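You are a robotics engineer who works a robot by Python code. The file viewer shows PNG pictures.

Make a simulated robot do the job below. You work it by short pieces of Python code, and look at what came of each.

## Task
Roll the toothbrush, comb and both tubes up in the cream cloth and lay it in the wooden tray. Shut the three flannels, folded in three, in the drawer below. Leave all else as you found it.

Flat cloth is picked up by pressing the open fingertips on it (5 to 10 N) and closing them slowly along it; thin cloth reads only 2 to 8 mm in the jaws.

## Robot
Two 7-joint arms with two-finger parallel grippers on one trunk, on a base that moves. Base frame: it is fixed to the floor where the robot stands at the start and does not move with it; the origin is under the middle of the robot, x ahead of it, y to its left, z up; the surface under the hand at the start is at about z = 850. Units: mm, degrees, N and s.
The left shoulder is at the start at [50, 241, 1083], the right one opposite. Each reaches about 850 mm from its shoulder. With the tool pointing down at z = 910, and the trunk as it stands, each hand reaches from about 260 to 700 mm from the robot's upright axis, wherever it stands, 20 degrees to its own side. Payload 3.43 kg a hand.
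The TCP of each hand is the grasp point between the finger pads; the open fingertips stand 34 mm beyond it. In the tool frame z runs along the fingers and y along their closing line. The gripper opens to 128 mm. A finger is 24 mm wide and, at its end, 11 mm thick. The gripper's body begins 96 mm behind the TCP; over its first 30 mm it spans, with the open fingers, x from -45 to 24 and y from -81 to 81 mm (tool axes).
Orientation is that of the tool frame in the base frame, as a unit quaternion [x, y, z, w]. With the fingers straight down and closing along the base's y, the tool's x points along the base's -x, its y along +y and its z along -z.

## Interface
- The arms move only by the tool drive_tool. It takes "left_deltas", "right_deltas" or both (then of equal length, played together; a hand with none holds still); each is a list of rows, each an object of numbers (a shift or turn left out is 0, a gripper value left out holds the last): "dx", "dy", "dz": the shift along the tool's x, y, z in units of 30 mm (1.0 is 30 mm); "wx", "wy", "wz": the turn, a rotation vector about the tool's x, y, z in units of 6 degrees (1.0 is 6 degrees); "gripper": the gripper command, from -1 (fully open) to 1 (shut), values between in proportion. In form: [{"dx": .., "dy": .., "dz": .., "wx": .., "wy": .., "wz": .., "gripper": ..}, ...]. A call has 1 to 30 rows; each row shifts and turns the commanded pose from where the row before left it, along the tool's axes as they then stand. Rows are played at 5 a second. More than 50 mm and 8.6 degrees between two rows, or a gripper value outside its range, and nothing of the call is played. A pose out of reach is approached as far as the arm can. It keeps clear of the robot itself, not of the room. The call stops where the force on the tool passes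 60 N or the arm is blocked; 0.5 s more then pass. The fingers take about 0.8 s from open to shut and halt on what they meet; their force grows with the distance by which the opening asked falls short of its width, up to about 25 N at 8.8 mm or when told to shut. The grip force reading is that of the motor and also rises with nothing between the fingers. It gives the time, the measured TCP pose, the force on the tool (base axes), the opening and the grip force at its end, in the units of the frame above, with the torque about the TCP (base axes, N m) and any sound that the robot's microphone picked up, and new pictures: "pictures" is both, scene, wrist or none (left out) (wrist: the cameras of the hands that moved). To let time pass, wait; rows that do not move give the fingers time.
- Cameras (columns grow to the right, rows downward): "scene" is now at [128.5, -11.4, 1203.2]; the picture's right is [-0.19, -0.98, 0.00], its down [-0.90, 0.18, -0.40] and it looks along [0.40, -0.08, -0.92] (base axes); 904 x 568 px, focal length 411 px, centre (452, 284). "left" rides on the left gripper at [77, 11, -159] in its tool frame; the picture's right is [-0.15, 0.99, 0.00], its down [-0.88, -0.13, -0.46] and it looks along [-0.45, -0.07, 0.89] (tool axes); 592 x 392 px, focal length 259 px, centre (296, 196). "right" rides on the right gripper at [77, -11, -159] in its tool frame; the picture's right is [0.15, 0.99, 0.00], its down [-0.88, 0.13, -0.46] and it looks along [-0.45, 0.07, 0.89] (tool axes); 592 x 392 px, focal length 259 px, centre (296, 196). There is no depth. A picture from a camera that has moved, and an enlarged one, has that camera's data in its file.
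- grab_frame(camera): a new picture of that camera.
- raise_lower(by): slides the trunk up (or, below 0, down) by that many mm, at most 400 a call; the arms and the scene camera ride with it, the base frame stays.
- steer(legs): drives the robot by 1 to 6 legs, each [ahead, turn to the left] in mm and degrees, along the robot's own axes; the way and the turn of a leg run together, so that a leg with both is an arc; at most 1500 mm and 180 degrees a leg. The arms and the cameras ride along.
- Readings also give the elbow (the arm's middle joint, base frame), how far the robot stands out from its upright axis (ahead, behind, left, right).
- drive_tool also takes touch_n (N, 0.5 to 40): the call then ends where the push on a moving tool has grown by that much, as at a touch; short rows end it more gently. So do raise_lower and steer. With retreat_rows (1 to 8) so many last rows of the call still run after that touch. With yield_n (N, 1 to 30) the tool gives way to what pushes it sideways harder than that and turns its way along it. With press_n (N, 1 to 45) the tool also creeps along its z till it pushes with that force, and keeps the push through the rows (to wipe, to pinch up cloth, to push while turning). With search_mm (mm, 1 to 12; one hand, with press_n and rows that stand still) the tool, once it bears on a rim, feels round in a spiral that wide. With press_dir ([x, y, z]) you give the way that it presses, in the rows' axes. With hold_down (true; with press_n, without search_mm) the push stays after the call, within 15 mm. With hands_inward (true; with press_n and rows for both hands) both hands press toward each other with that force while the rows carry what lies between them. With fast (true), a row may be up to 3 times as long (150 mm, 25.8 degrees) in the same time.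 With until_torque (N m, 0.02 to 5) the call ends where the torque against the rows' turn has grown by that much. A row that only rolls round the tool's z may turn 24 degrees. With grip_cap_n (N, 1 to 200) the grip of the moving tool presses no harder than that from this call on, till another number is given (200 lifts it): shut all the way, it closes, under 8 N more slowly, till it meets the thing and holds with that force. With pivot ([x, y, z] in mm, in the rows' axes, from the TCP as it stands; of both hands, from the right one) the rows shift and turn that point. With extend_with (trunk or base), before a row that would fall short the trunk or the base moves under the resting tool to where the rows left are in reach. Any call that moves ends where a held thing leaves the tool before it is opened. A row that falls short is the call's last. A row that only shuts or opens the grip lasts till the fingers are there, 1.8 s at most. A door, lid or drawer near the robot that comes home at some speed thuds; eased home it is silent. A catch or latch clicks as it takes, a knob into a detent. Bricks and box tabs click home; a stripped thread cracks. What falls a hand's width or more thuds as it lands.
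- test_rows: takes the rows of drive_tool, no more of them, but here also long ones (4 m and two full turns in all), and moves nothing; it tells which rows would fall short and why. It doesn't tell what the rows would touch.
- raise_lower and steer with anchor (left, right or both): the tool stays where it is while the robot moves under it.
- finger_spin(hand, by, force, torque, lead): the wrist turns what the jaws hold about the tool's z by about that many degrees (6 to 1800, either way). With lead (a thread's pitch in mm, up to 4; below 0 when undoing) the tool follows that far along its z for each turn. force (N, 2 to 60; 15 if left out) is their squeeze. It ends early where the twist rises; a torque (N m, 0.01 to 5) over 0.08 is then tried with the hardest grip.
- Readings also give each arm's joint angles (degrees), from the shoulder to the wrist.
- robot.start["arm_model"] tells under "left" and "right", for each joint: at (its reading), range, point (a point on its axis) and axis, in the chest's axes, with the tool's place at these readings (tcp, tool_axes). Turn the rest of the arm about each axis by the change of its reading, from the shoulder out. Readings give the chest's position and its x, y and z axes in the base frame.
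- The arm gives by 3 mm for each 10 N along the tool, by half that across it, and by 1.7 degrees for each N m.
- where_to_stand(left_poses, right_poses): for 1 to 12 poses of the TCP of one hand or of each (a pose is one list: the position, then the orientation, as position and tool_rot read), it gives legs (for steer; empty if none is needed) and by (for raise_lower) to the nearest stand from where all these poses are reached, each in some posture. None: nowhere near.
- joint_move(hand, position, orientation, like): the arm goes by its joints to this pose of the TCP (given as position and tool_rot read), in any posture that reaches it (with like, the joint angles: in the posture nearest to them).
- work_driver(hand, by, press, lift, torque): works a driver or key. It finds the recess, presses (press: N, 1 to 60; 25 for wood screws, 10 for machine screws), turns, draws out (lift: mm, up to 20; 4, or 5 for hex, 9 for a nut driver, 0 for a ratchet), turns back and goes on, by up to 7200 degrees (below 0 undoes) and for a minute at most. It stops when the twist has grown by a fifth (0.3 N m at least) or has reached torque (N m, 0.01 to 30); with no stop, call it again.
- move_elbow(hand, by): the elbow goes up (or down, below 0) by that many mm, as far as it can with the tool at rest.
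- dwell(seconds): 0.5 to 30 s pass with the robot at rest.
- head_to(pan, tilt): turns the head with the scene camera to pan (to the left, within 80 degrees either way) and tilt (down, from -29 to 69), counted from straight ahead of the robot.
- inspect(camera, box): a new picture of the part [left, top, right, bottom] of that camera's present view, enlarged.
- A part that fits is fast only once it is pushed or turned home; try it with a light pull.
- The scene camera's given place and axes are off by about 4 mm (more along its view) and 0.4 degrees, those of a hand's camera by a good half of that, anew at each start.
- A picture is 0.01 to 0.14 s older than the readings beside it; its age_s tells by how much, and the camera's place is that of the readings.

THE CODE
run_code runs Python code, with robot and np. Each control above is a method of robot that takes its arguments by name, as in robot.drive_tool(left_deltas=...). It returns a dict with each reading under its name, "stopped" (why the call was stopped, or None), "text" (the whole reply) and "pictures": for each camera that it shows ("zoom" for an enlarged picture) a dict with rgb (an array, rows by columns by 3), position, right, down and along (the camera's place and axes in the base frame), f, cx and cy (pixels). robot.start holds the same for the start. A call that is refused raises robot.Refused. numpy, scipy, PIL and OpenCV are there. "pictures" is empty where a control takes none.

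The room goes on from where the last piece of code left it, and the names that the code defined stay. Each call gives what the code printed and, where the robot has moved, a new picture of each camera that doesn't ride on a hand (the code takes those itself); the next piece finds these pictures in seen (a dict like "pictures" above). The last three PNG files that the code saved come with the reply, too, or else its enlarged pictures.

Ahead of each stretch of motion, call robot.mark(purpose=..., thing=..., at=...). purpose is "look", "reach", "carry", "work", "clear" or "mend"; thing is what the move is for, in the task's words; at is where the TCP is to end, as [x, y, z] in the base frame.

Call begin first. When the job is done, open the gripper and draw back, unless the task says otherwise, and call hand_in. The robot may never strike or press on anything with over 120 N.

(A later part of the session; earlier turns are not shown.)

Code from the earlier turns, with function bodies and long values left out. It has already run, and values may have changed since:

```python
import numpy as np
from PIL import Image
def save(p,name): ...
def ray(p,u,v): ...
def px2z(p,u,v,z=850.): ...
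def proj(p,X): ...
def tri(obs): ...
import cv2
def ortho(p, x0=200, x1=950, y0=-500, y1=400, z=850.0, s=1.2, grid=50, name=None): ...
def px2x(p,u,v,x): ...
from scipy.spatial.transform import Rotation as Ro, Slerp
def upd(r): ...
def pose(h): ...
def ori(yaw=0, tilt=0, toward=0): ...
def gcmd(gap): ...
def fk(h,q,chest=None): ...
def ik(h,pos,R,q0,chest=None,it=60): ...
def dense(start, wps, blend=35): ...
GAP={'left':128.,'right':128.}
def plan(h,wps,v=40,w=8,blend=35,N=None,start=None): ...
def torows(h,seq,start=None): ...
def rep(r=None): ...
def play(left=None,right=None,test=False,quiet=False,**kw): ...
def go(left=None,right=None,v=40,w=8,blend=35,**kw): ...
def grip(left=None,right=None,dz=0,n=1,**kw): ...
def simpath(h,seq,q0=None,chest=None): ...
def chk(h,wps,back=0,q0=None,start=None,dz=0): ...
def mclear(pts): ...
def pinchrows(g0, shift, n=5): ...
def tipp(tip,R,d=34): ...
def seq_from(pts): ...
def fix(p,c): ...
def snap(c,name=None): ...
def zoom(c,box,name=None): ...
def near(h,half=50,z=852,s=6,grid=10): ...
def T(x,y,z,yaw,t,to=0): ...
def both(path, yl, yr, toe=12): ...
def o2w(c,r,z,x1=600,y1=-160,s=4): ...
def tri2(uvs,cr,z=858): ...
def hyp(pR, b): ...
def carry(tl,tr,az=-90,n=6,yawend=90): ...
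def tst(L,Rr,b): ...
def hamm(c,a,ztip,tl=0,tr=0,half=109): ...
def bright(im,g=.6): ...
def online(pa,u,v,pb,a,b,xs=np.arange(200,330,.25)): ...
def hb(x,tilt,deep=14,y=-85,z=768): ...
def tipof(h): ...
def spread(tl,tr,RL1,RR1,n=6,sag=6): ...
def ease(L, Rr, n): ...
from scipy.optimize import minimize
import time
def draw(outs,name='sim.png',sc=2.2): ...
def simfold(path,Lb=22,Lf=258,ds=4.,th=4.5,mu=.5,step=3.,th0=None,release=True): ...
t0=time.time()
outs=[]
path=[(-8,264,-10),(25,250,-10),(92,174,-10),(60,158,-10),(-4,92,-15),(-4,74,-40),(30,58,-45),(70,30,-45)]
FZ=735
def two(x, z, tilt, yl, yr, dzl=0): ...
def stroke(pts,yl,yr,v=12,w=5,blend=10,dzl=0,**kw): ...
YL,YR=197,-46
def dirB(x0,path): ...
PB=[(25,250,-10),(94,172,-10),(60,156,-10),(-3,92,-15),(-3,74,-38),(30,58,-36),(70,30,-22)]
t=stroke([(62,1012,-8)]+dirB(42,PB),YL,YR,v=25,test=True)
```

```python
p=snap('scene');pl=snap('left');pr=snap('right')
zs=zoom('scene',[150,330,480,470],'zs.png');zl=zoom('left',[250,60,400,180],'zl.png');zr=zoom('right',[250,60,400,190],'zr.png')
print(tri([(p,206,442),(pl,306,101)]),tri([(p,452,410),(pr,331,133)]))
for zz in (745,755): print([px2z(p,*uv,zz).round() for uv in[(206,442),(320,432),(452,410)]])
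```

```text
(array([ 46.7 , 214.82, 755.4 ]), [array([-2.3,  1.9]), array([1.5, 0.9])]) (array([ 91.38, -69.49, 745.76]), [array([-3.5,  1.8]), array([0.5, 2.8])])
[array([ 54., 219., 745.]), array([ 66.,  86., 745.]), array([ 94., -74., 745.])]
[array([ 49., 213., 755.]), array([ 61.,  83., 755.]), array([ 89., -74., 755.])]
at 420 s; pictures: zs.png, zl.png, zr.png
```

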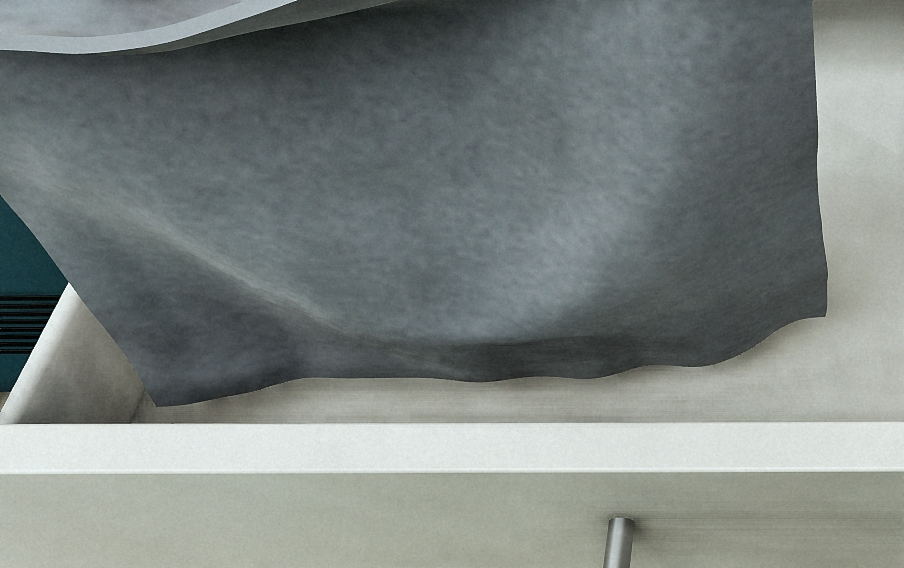

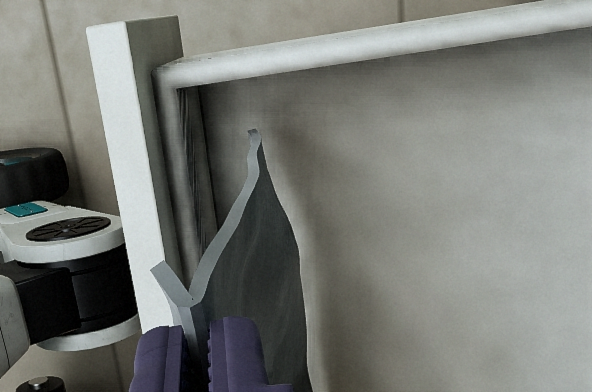

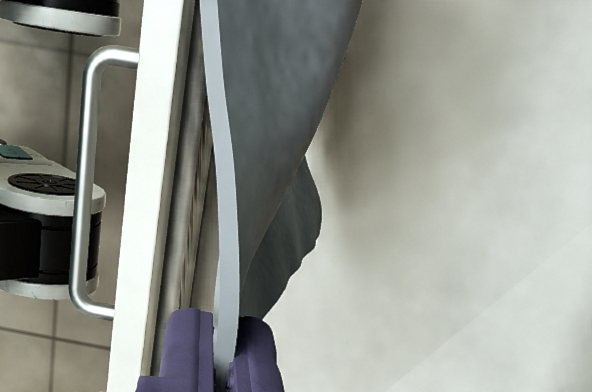

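```python
robot.mark(purpose="work",thing="grey flannel, fold in three",at=[142,-46,940])
wl=[T(52,YL,1004,-90,-8,0),T(54,YL,996,-90,-9,0),T(74,YL,982,-90,-10,0),T(136,YL,907,-90,-10,0)]
wr=[T(28,YR+1,1006,-90,-8,0),T(30,YR+1,998,-90,-9,0),T(72,YR,983,-90,-10,0),T(136,YR,907,-90,-10,0)]
def sync(wl,wr,ns):
    # way-points reached by both hands in the same rows; ns rows for each leg
    S={}
    for h,w in(('left',wl),('right',wr)):
        w=[pose(h)]+list(w);sq=[]
        for a,b,n in zip(w[:-1],w[1:],ns):
            sl=Slerp([0,1],Ro.concatenate([a[1],b[1]]))
            sq+=[(a[0]+(b[0]-a[0])*k/n,sl(k/n),None) for k in range(1,n+1)]
        S[h]=sq
    return S
play(**sync(wl,wr,[6,2,4,8]))
p=snap('scene','s.png');zl=zoom('left',[220,40,440,200],'zl.png');zr=zoom('right',[190,0,450,190],'zr.png')
```

```text
t 424.1 stopped: None | base [-312.5, -76.5, -0.0] chest z 1077.8
  left [142.2 196.5 940.5] z [-0.17 -0.   -0.98] yaw -90.1 F [-0.5, -0.8, -0.2] gap 4.9 gf 2.7 elb [-54.9, 380.0, 1160.0] q [113.1, 47.7, -105.9, 90.6, 112.2, -98.8, -48.3]
  right [140.4 -46.2 940.1] z [-0.17  0.01 -0.99] yaw -89.7 F [-0.4, 0.7, 0.5] gap 3.1 gf 25.5 elb [35.9, -310.0, 1158.0] q [105.2, 2.1, -95.1, 67.4, -65.1, 95.7, -24.9]
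  machine clearance 241
  >> left joints allow a turn about the tool's z of: [120.0, -230.0]
  >> right joints allow a turn about the tool's z of: [220.0, -150.0]
at 425 s; pictures: scene, s.png, zl.png, zr.png
```

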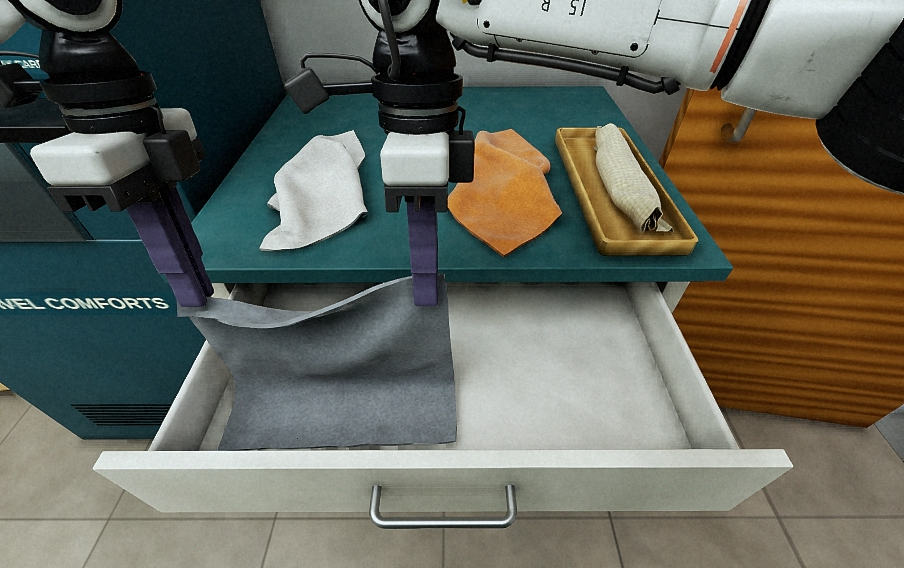

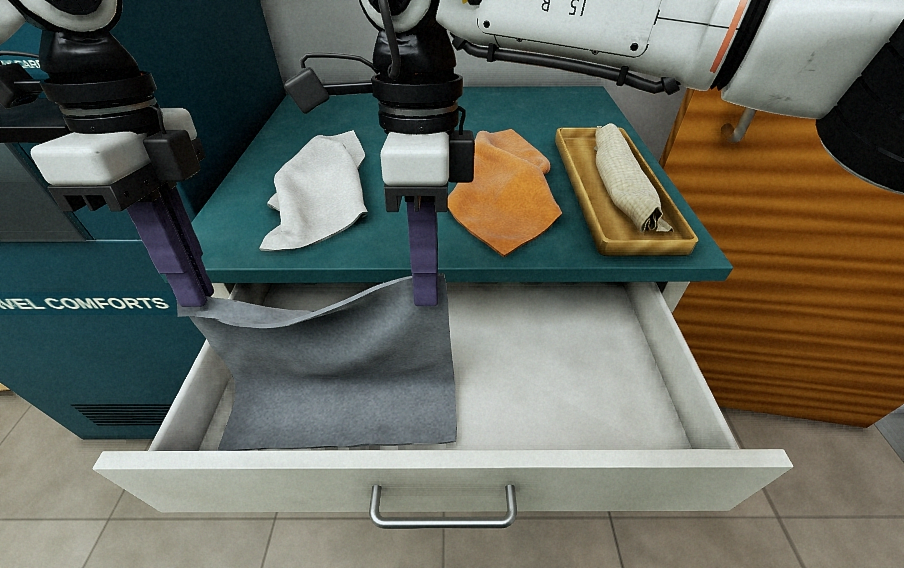

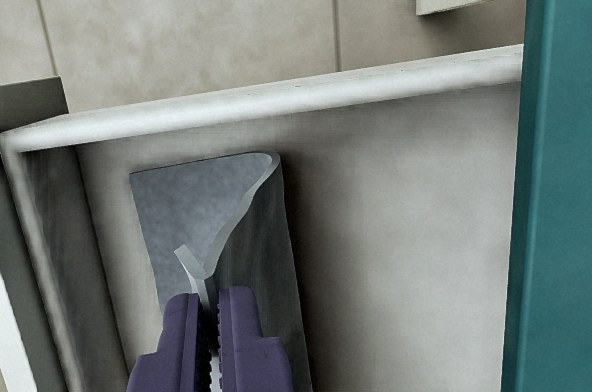

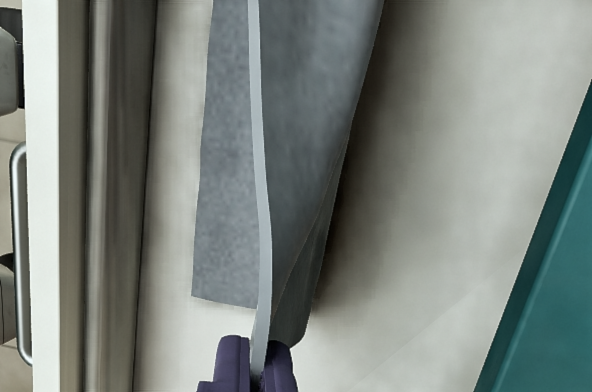

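```python
zs=zoom('scene',[160,290,480,470])
c=tri([(p,456,441),(zr,192,296)]);print(c);zf=c[0][2]
print('left corner',px2z(zl,130,173,zf).round(1),'right-end',px2z(zr,305,338,zf+12).round(1))
im=zs['rgb'].copy();il=zl['rgb'].copy()
x0=px2z(zl,130,173,zf)[0]
for Lb,col in((14,(255,0,0)),(20,(0,255,0)),(26,(0,0,255))):
    o=simfold([(-8,264,-10),(25,250,-10),(136-x0,907-(zf-4.5),-10)],Lb)[-1]
    for I_,pic in((im,zs),(il,zl)):
        P=np.array([proj(pic,[x+x0,212,z+zf-4.5])[:2] for x,z in zip(o[0],o[1])]);cv2.polylines(I_,[P.astype(np.int32)],False,col,1)
Image.fromarray(im).save('zs.png');Image.fromarray(il).save('zl.png')
```

```text
(array([ 64.11, -78.48, 722.03]), [array([-0.3,  0.1]), array([0.1, 0.5])])
left corner [ 56.9 218.1 722. ] right-end [151.5 -88.5 734. ]
at 425 s; pictures: zs.png, zl.png
```

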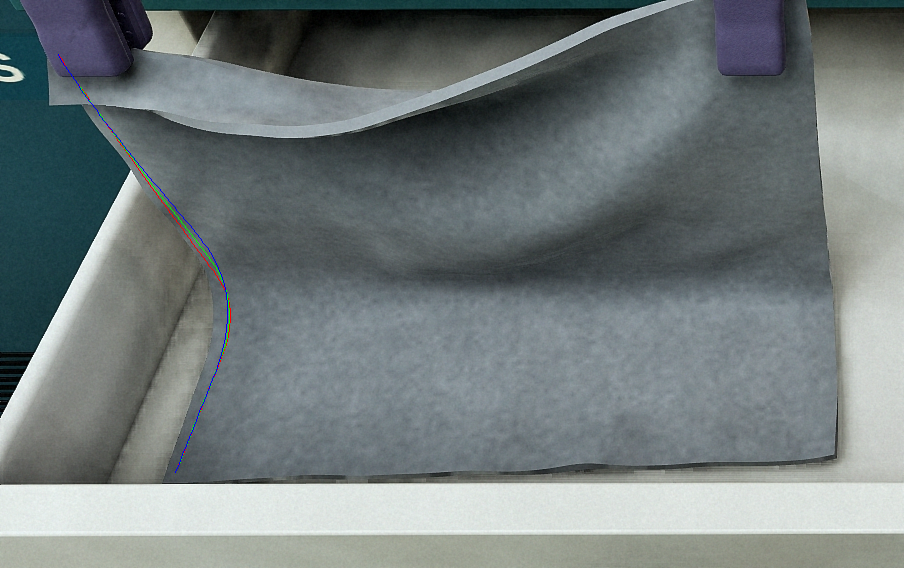

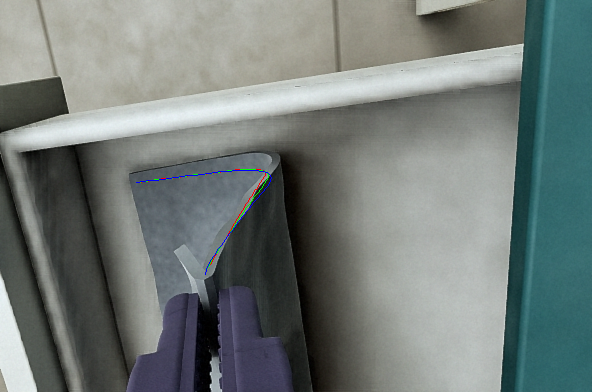

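```python
FZ=718
outs=[]
rest=[(96,177,-10),(62,160,-10),(-4,95,-15),(-4,77,-38),(30,60,-36),(68,30,-25)]
path=[(-8,270,-10),(20,260,-10),(76,189,-10)]+rest
for Lb in(14,18,22,26):
    o=simfold(path,Lb,Lf=264);outs.append((f'Lb {Lb}',o));x,z,_=o[-1]
    print(Lb,'edge',x[-1].round(),'fold1',x[25:].max().round(),'fold2',x[:45].min().round(),'top',z.max().round())
draw(outs)
```

```text
14 edge -2.0 fold1 89.0 fold2 4.0 top 30.0
18 edge -2.0 fold1 87.0 fold2 5.0 top 30.0
22 edge -3.0 fold1 86.0 fold2 4.0 top 30.0
26 edge -3.0 fold1 87.0 fold2 6.0 top 30.0
at 425 s; pictures: sim.png
```

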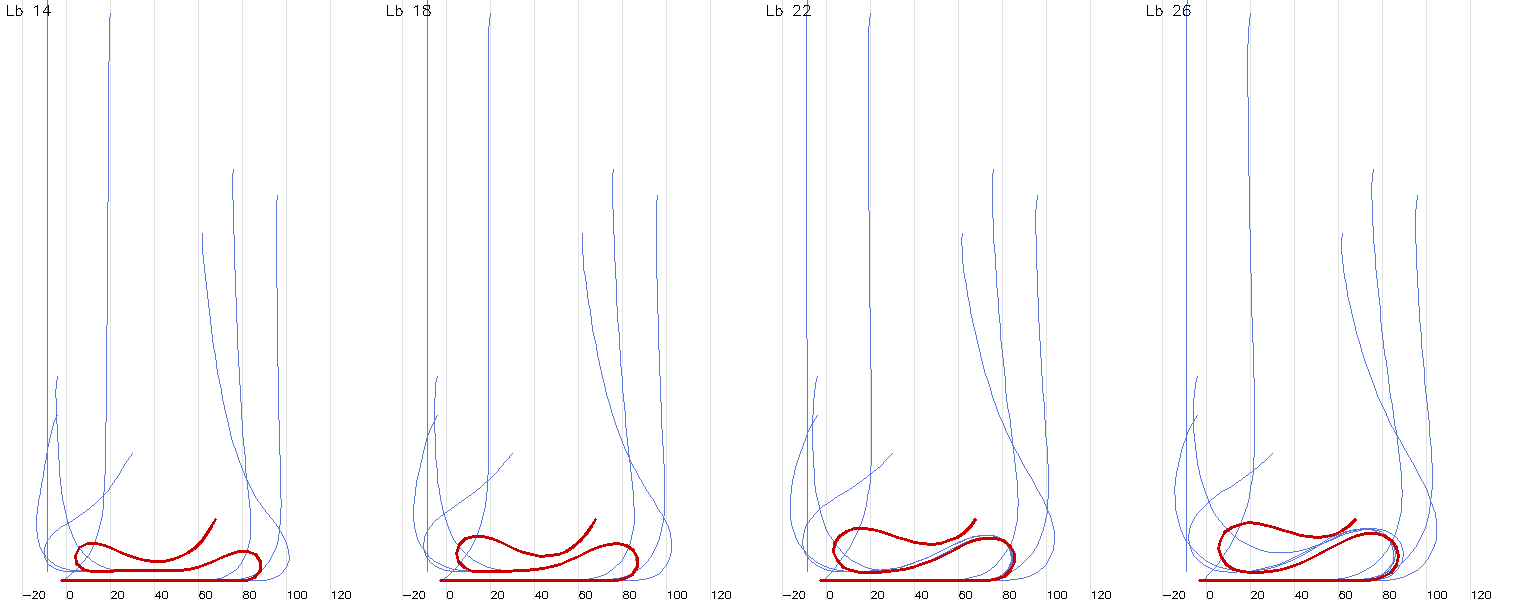

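```python
X0=61
PB=[(97,176,-10),(62,159,-10),(-7,91,-17),(-7,73,-36),(27,57,-31),(61,30,-12)]
def legs(pts,yl,yr,ns,**kw):
    W=[two(x,z,t,yl,yr) for x,z,t in pts]
    return play(**sync([w[0] for w in W],[w[1] for w in W],ns),**kw)
t=legs(dirB(X0,PB),YL,YR,[3,4,8,4,4,5],test=True)
if 'every row' in t:
    legs(dirB(X0,PB[:4]),YL,YR,[3,4,8,4])
    p=snap('scene','s.png');zl=zoom('left',[190,60,440,240],'zl.png');zr=zoom('right',[160,0,480,220],'zr.png')
```

```text
28 rows: every row is in reach
t 429.4 stopped: None | base [-312.5, -76.5, -0.0] chest z 1078.2
  left [ 73.9 197.2 819.1] z [-0.59 -0.   -0.81] yaw -89.8 F [0.3, -3.5, 1.7] gap 3.4 gf 25.2 elb [-24.0, 362.0, 1098.0] q [96.5, 43.1, -112.6, 83.7, 119.1, -101.2, -52.3]
  right [ 73.5 -46.1 818.6] z [-0.59 -0.   -0.81] yaw -90.3 F [-0.5, -2.4, -1.1] gap 3.1 gf 25.3 elb [44.0, -290.0, 1056.0] q [86.4, -1.7, -98.6, 57.5, -57.5, 100.0, -30.4]
  machine clearance 217
  >> left joints allow a turn about the tool's z of: [120.0, -230.0]
  >> right joints allow a turn about the tool's z of: [220.0, -140.0]
at 430 s; pictures: scene, s.png, zl.png, zr.png
```

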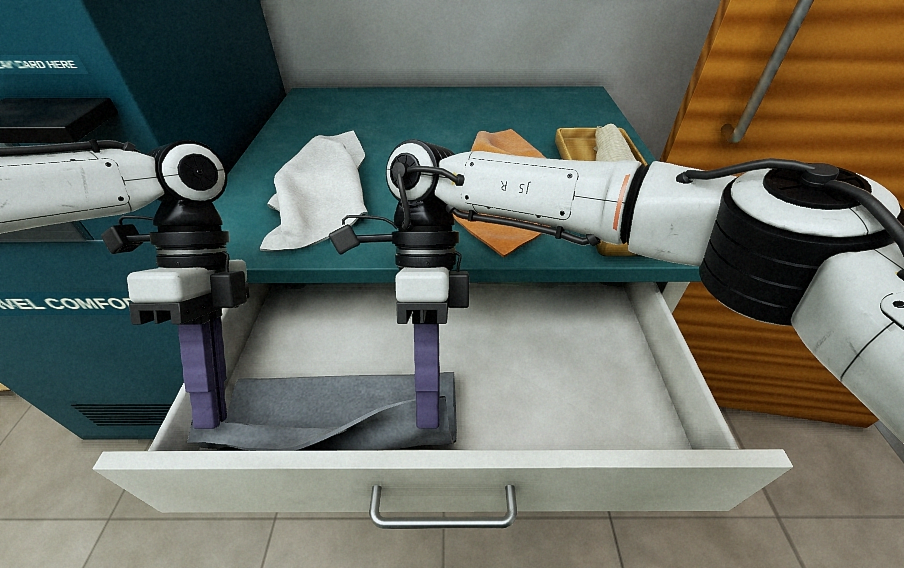

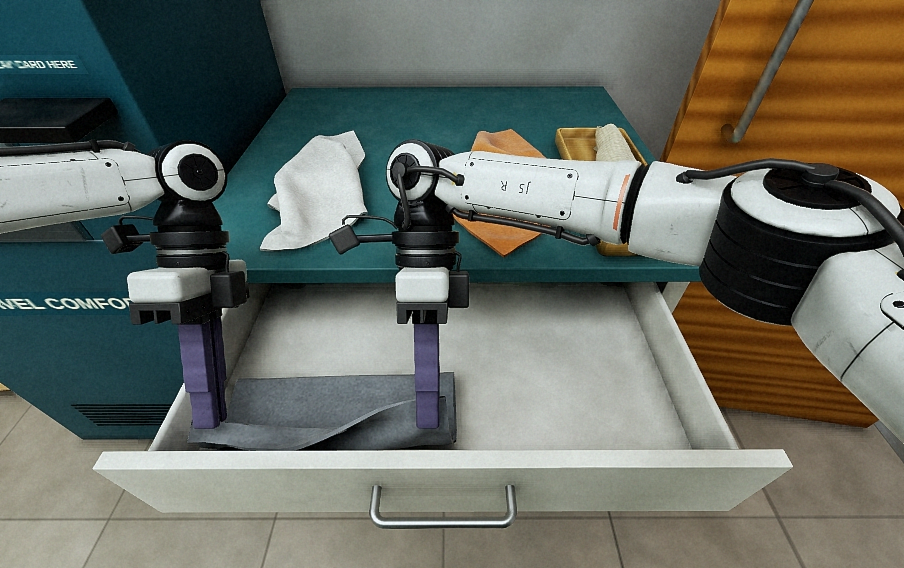

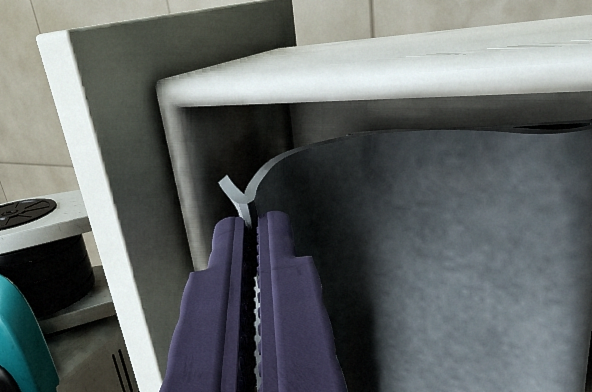

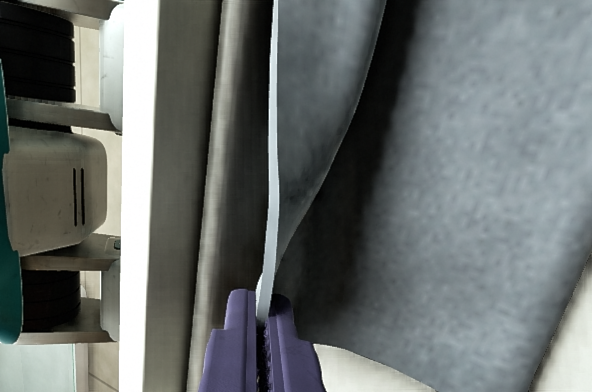

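```python
print([px2z(p,*uv,732).round() for uv in[(240,379),(340,375),(454,373)]])
legs(dirB(X0,PB[4:]),YL,YR,[4,6])
p=snap('scene');zs=zoom('scene',[160,300,490,480],'zs.png');zl=zoom('left',[190,60,440,240],'zl.png');zr=zoom('right',[160,0,480,220],'zr.png')
```

```text
[array([148., 218., 732.]), array([154.,  81., 732.]), array([157., -77., 732.])]
t 432.0 stopped: None | base [-312.5, -76.5, -0.0] chest z 1078.2
  left [128.9 196.6 780.6] z [-0.22  0.   -0.98] yaw -90.1 F [-0.1, -0.8, -1.1] gap 3.2 gf 24.9 elb [-40.0, 379.0, 1103.0] q [98.5, 47.3, -114.3, 93.0, 103.7, -81.1, -48.3]
  right [129.3 -45.8 781.5] z [-0.22 -0.   -0.98] yaw -89.8 F [-0.5, 1.0, -0.1] gap 3.1 gf 25.5 elb [46.0, -306.0, 1079.0] q [91.1, 1.3, -104.7, 69.0, -72.0, 81.9, -25.6]
  machine clearance 244
  >> left joints allow a turn about the tool's z of: [120.0, -230.0]
  >> right joints allow a turn about the tool's z of: [220.0, -140.0]
at 432 s; pictures: scene, zs.png, zl.png, zr.png
```

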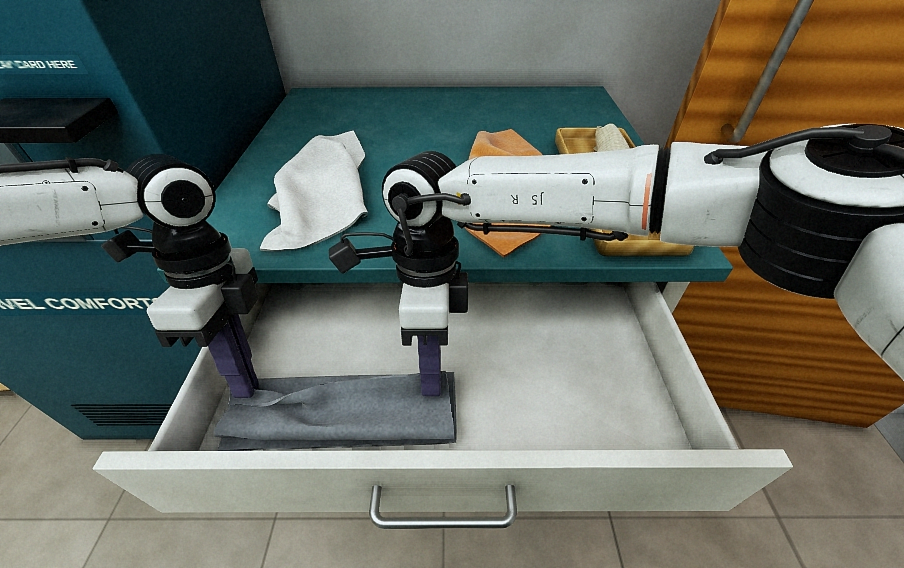

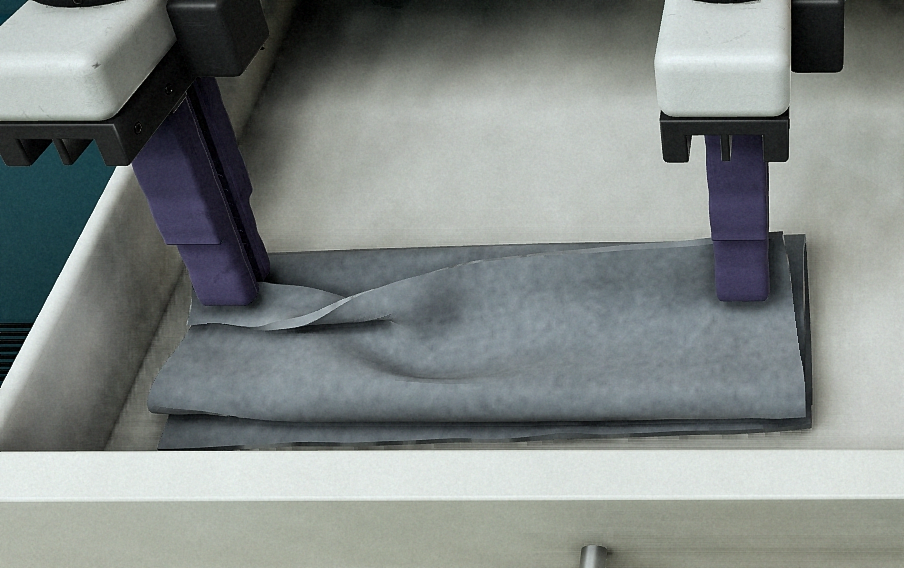

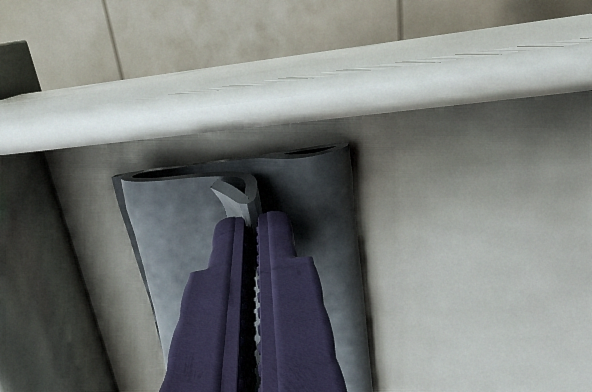

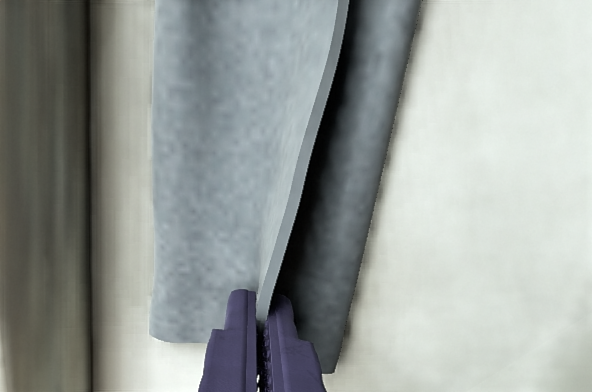

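```python
robot.mark(purpose="clear",thing="grey flannel",at=[150,-46,900])
def fin(y): return [T(124,y,748,-90,-10,0)+(22,),T(126,y,746,-90,-6,0)+(44,),T(160,y,744,-90,0,0)+(44,),T(160,y,800,-90,0,0)+(40,),T(150,y,880,-90,3,0)+(36,)]
w1,w2=fin(YL),fin(YR)
S=sync([x[:2] for x in w1],[x[:2] for x in w2],[2,2,4,3,3])
gs=[14,24,34,44,44,44,44,44,42,41,40,38,37,36]
for h in S: S[h]=[(a,b,g) for (a,b,_),g in zip(S[h],gs)]
play(**S)
p=snap('scene');zs=zoom('scene',[160,300,490,480],'zs.png');pl=snap('left','l.png');pr=snap('right','r.png')
```

```text
t 435.6 stopped: None | base [-312.5, -76.5, -0.0] chest z 1078.6
  left [147.8 196.9 913.6] z [ 0.06 -0.   -1.  ] yaw -90.1 F [-0.2, -0.6, -1.6] gap 35.3 gf 0.1 elb [-82.0, 406.0, 1152.0] q [114.1, 54.8, -108.0, 104.5, 101.5, -86.2, -42.4]
  right [147.  -46.  914.5] z [ 0.06  0.01 -1.  ] yaw -90.1 F [-1.2, -0.1, -1.4] gap 34.9 gf 0.0 elb [33.0, -330.0, 1168.0] q [107.3, 5.8, -99.1, 82.3, -75.3, 84.1, -15.3]
  machine clearance 282
  >> left joints allow a turn about the tool's z of: [130.0, -220.0]
  >> right joints allow a turn about the tool's z of: [210.0, -150.0]
at 436 s; pictures: scene, zs.png, l.png, r.png
```

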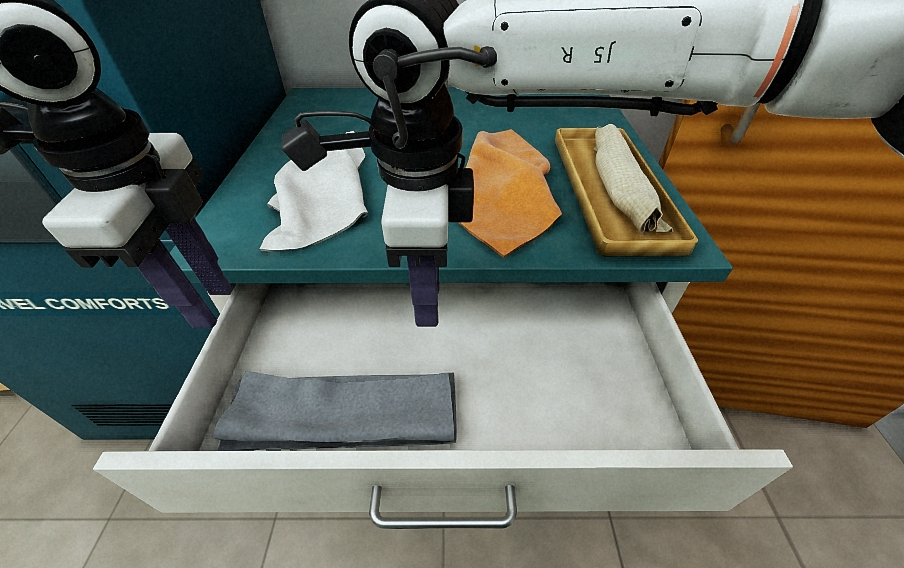

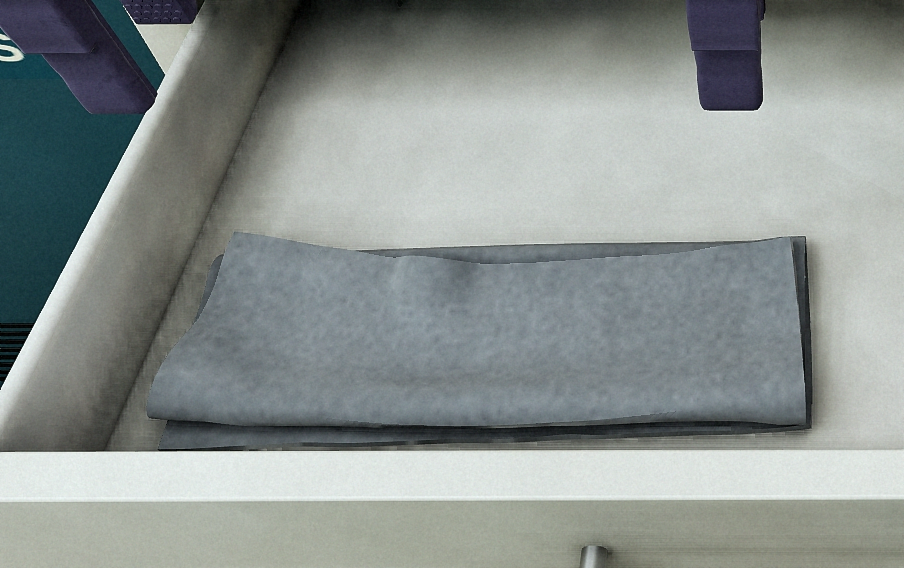

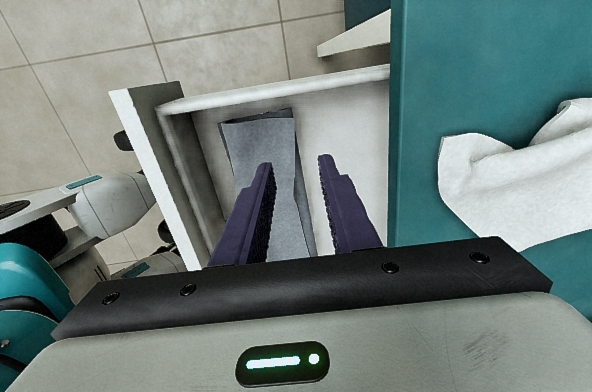

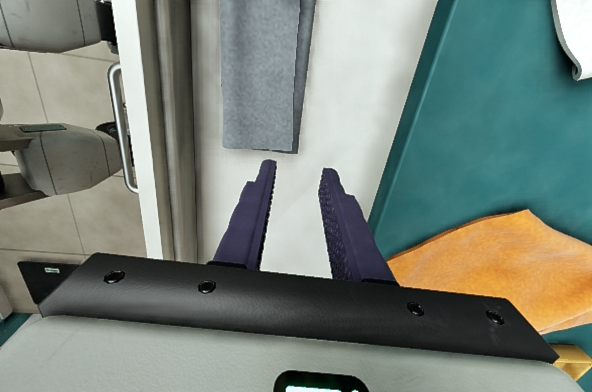

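```python
zw=zoom('scene',[240,120,400,270],'zw.png');zo=zoom('scene',[430,120,590,270])
zl=zoom('left',[400,70,592,270]);zr=zoom('right',[370,190,592,392])
a=ortho(zl,240,480,20,260,z=855,s=3,grid=20);b=ortho(zo,240,480,-270,-30,z=855,s=3,grid=20)
Image.fromarray(np.hstack([a,b])).save('o.png')
o=ortho(p,0,260,-400,260,z=725,s=2,grid=20,name='d.png')
```

```text
at 436 s; pictures: zw.png, o.png, d.png
```

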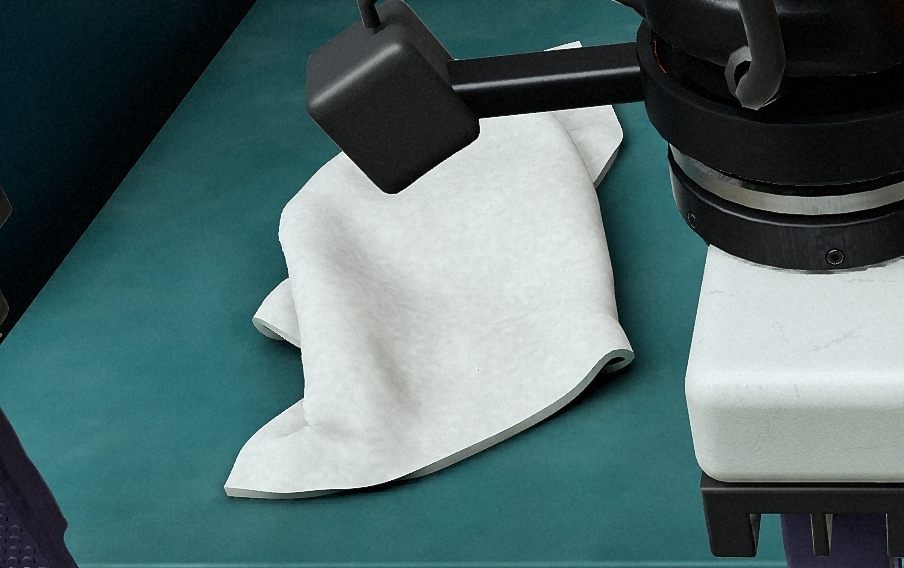

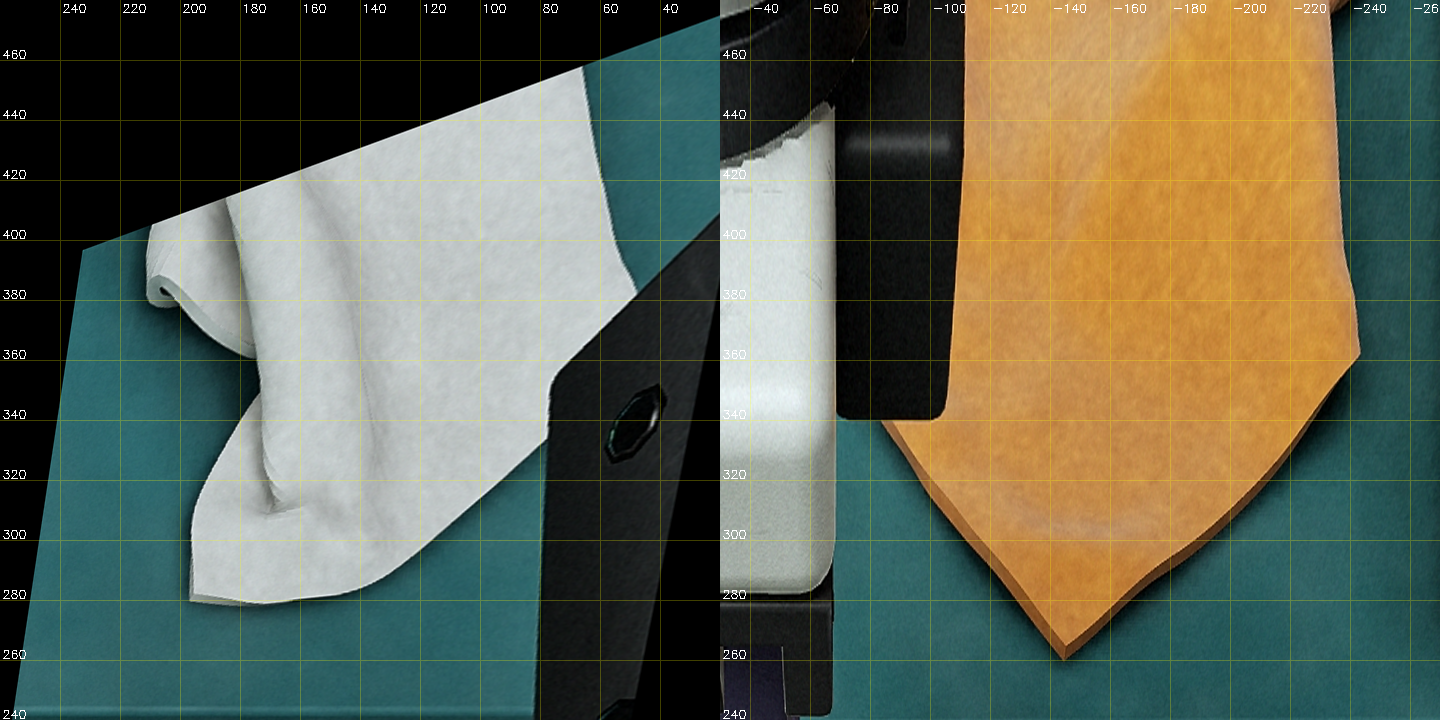

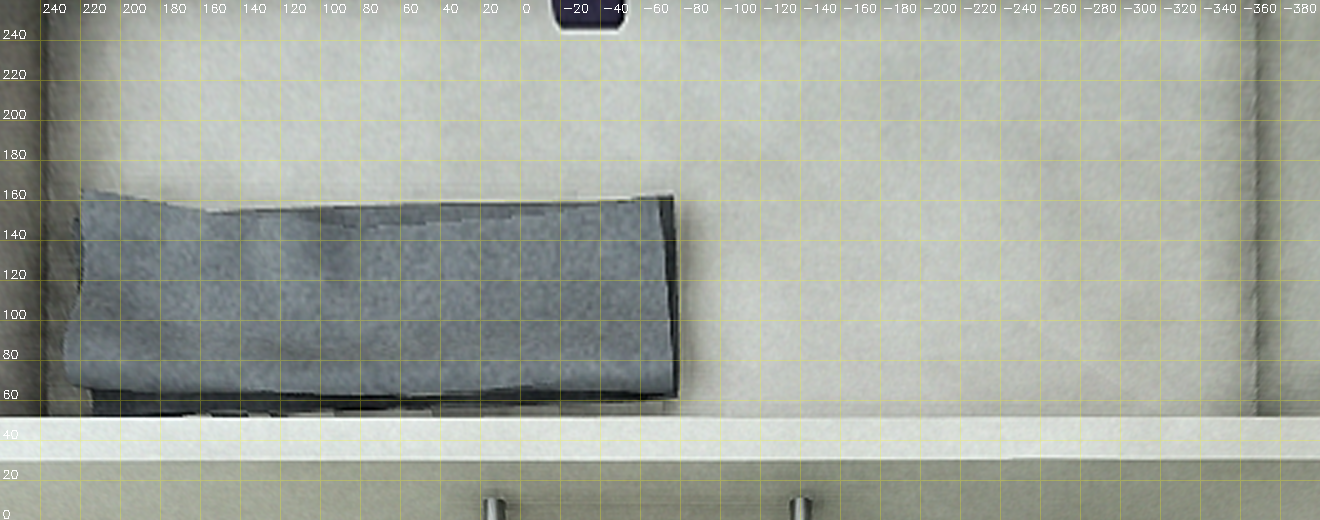

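```python
wl=[T(230,188,895,-90,2,0)+(28,),T(300,179,885,-90,2,0)+(28,),T(301,179,860,-90,2,0)+(28,)]
print(chk('left',wl))
robot.mark(purpose="reach",thing="white flannel",at=[300,179,888])
go(left=wl,v=28,blend=15,quiet=True)
zl0=zoom('left',[176,85,416,245])
robot.mark(purpose="work",thing="white flannel",at=[300,179,887])
r=upd(robot.drive_tool(left_deltas=[{}]*3+pinchrows(28,0,4),press_n=7));rep(r);GAP['left']=0
zl=zoom('left',[176,85,416,245]);Image.fromarray(np.hstack([zl0['rgb'],zl['rgb']])).save('w.png')
```

```text
{'err': np.float64(0.2), 'clear': 178, 'q': array([ 103.,   28., -107.,   56.,  105.,  -86.,  -64.]), 'elb': array([  13.,  294., 1137.]), 'qmin': array([ 103.,   28., -108.,   56.,  102.,  -88.,  -64.]), 'qmax': array([ 113.,   52., -107.,   99.,  105.,  -86.,  -45.])}
t 440.6 stopped: None | base [-312.5, -76.5, -0.0] chest z 1077.9
  left [301.4 179.3 889.4] z [ 0.05 -0.   -1.  ] yaw -89.8 F [2.5, 0.0, 7.2] gap 4.3 gf 24.8 elb [13.0, 297.0, 1131.0] q [102.0, 28.9, -105.4, 56.9, 102.9, -85.3, -63.2]
  right [146.7 -46.5 914.1] z [ 0.06  0.01 -1.  ] yaw -90.1 F [-0.8, 0.2, -1.0] gap 34.9 gf 0.1 elb [32.0, -330.0, 1171.0] q [108.1, 5.7, -100.0, 82.4, -74.4, 83.4, -15.5]
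  machine clearance 178
  >> left joints allow a turn about the tool's z of: [110.0, -240.0]
at 441 s; pictures: scene, w.png
```

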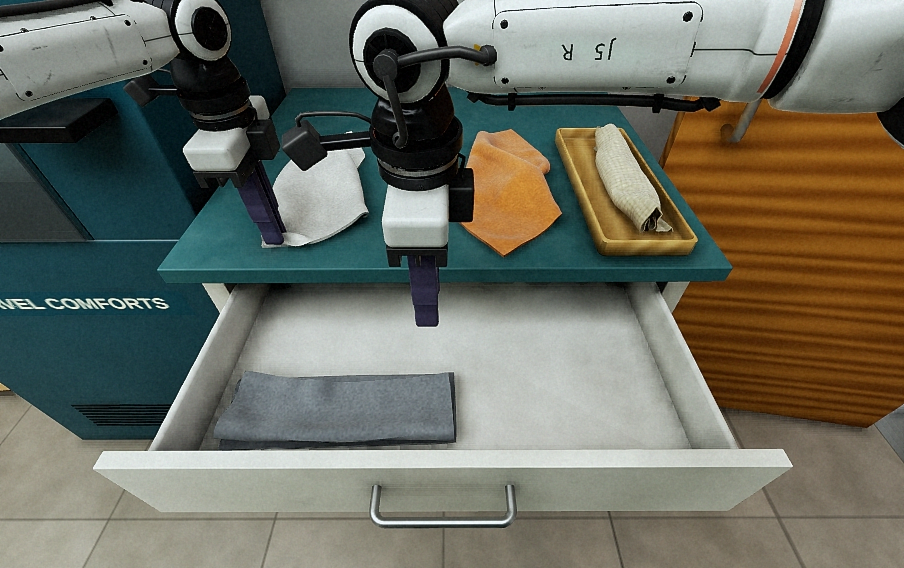

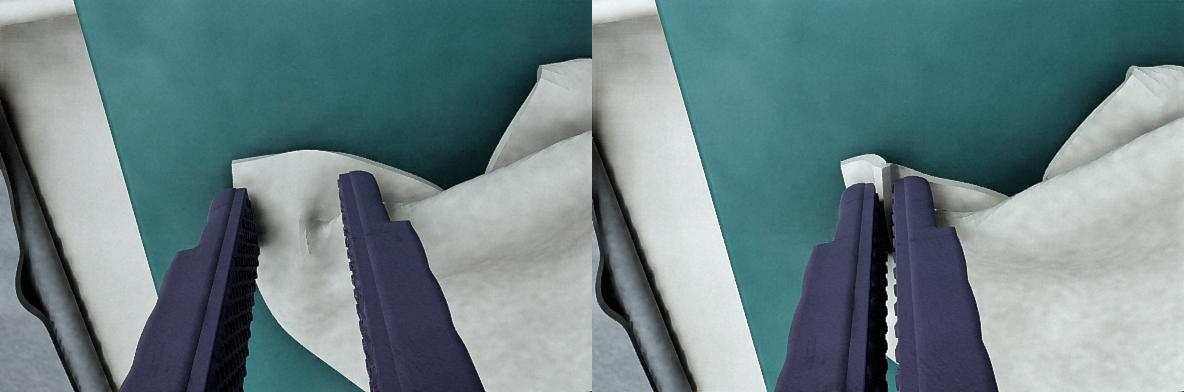

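```python
wl=[T(305,175,940,-92,10,0),T(290,150,1130,-105,38,-15),T(225,110,1240,-120,50,-30),T(170,80,1245,-125,50,-35)]
wr=[T(135,-60,930,-92,35,80)+(32,),T(115,-80,1000,-95,84,85)+(32,)]
print(chk('left',wl),chk('right',wr))
t=go(left=wl,right=wr,v=32,w=6,test=True)
if 'every row' in t:
    robot.mark(purpose="carry",thing="white flannel",at=[149,95,1267])
    go(left=wl,right=wr,v=32,w=6)
    p=snap('scene','s.png');pl=snap('left','l.png');pr=snap('right','r.png')
```

```text
{'err': np.float64(0.0), 'clear': 184, 'q': array([136.,  52., -82.,  98., 110., -81., -68.]), 'elb': array([-122.,  397., 1228.]), 'qmin': array([ 105.,   30., -105.,   60.,   98.,  -86.,  -71.]), 'qmax': array([136.,  52., -82.,  98., 110., -79., -60.])} {'err': np.float64(0.1), 'clear': 476, 'q': array([ 60.,  58., -63., 115., -35.,  35., -68.]), 'elb': array([-106., -572.,  995.]), 'qmin': array([ 60.,  10., -99.,  87., -75.,  35., -68.]), 'qmax': array([108.,  58., -63., 115., -35.,  80., -15.])}
16 rows: every row is in reach
t 444.3 stopped: None | base [-312.5, -76.5, -0.0] chest z 1078.0
  left [ 153.1   94.2 1264.2] z [ 0.61 -0.44 -0.66] yaw -124.7 F [-0.3, 1.2, -3.0] gap 4.1 gf 25.3 elb [-118.0, 394.0, 1229.0] q [135.5, 51.4, -81.7, 96.4, 110.6, -81.2, -68.9]
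  right [ 113.3 -113.2 1003.4] z [ 0.09  0.99 -0.11] yaw -95.3 F [-1.5, 0.1, -2.3] gap 32.0 gf 0.1 elb [-105.0, -571.0, 995.0] q [59.5, 57.8, -62.4, 115.3, -36.2, 35.0, -67.2]
  machine clearance 399
  >> left joints allow a turn about the tool's z of: [100.0, -250.0]
  >> right joints allow a turn about the tool's z of: [310.0, -130.0]
at 446 s; pictures: scene, s.png, l.png, r.png
```

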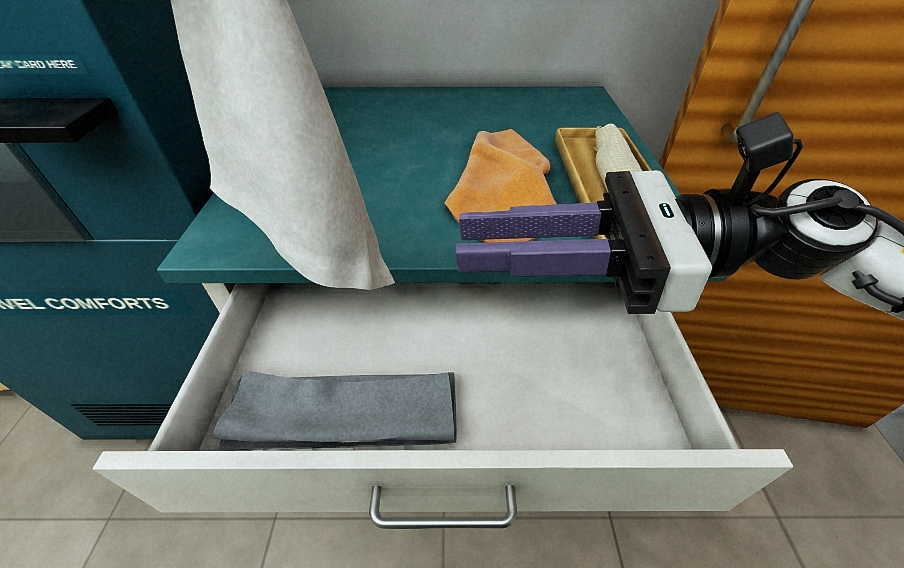

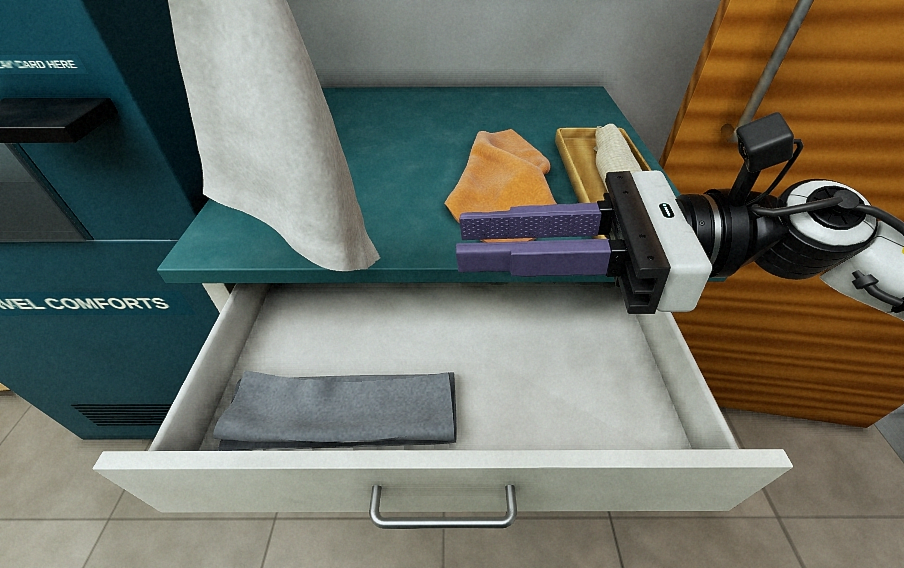

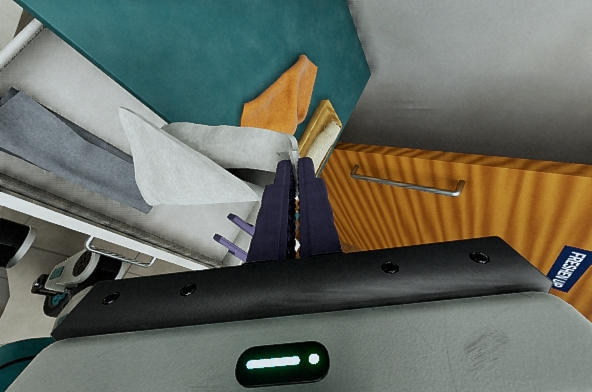

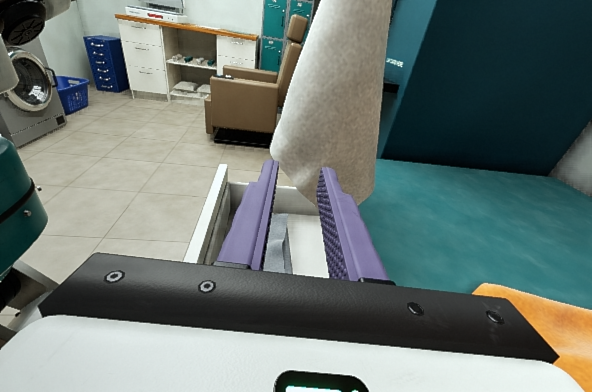

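```python
zs=zoom('scene',[150,0,450,300],'zs.png');zl=zoom('left',[90,80,330,240],'zl.png');zr=zoom('right',[220,0,420,230],'zr.png')
p=snap('scene');pl=snap('left')
print(tri([(p,204,192),(pl,120,107)]))
```

```text
(array([ 173.86,  153.29, 1015.95]), [array([ 4.1, -2.8]), array([-4.5,  0. ])])
at 452 s; pictures: zs.png, zl.png, zr.png
```

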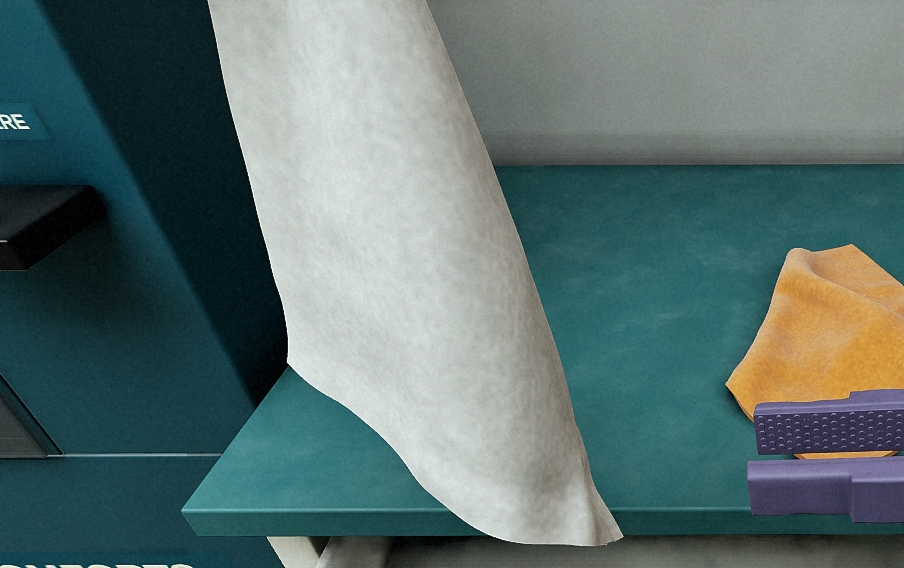

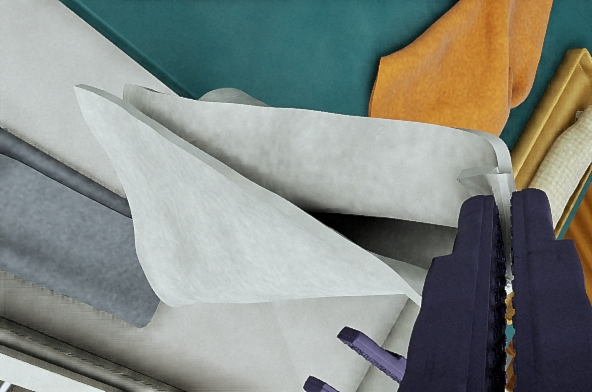

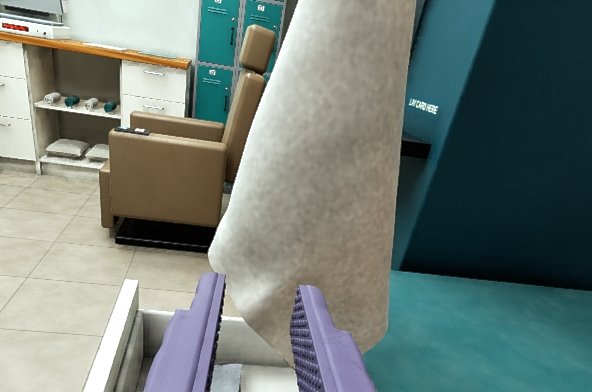

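```python
wl=[T(165,85,1245,-70,36,-30),T(160,88,1245,0,32,-25),T(155,90,1245,72,45,-18)]
print(chk('left',wl))
t=go(left=wl,w=8,test=True)
if 'every row' in t:
    robot.mark(purpose="work",thing="white flannel, second corner",at=[132,97,1269])
    go(left=wl,w=8)
    p=snap('scene','s.png');pl=snap('left','l.png');pr=snap('right','r.png')
```

```text
{'err': np.float64(0.3), 'clear': 394, 'q': array([ 160.,   45., -108.,   98.,  117.,  -79.,  127.]), 'elb': array([-176.,  369., 1296.]), 'qmin': array([ 136.,   37., -108.,   81.,  111.,  -94.,  -64.]), 'qmax': array([160.,  51., -82.,  98., 121., -79., 127.])}
26 rows: every row is in reach
t 457.4 stopped: None | base [-312.5, -76.5, -0.0] chest z 1078.1
  left [ 132.8   97.8 1269.8] z [ 0.67 -0.22 -0.71] yaw 71.8 F [0.2, 1.8, -2.0] gap 3.8 gf 25.3 elb [-152.0, 373.0, 1280.0] q [152.1, 45.9, -97.5, 98.1, 111.4, -84.2, 128.8]
  right [ 113.3 -113.  1003.5] z [ 0.09  0.99 -0.11] yaw -95.2 F [-1.3, 0.0, -2.1] gap 32.0 gf 0.1 elb [-105.0, -571.0, 995.0] q [59.5, 57.8, -62.4, 115.3, -36.3, 35.1, -67.1]
  machine clearance 447
  >> left joints allow a turn about the tool's z of: [300.0, -50.0]
at 460 s; pictures: scene, s.png, l.png, r.png
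```

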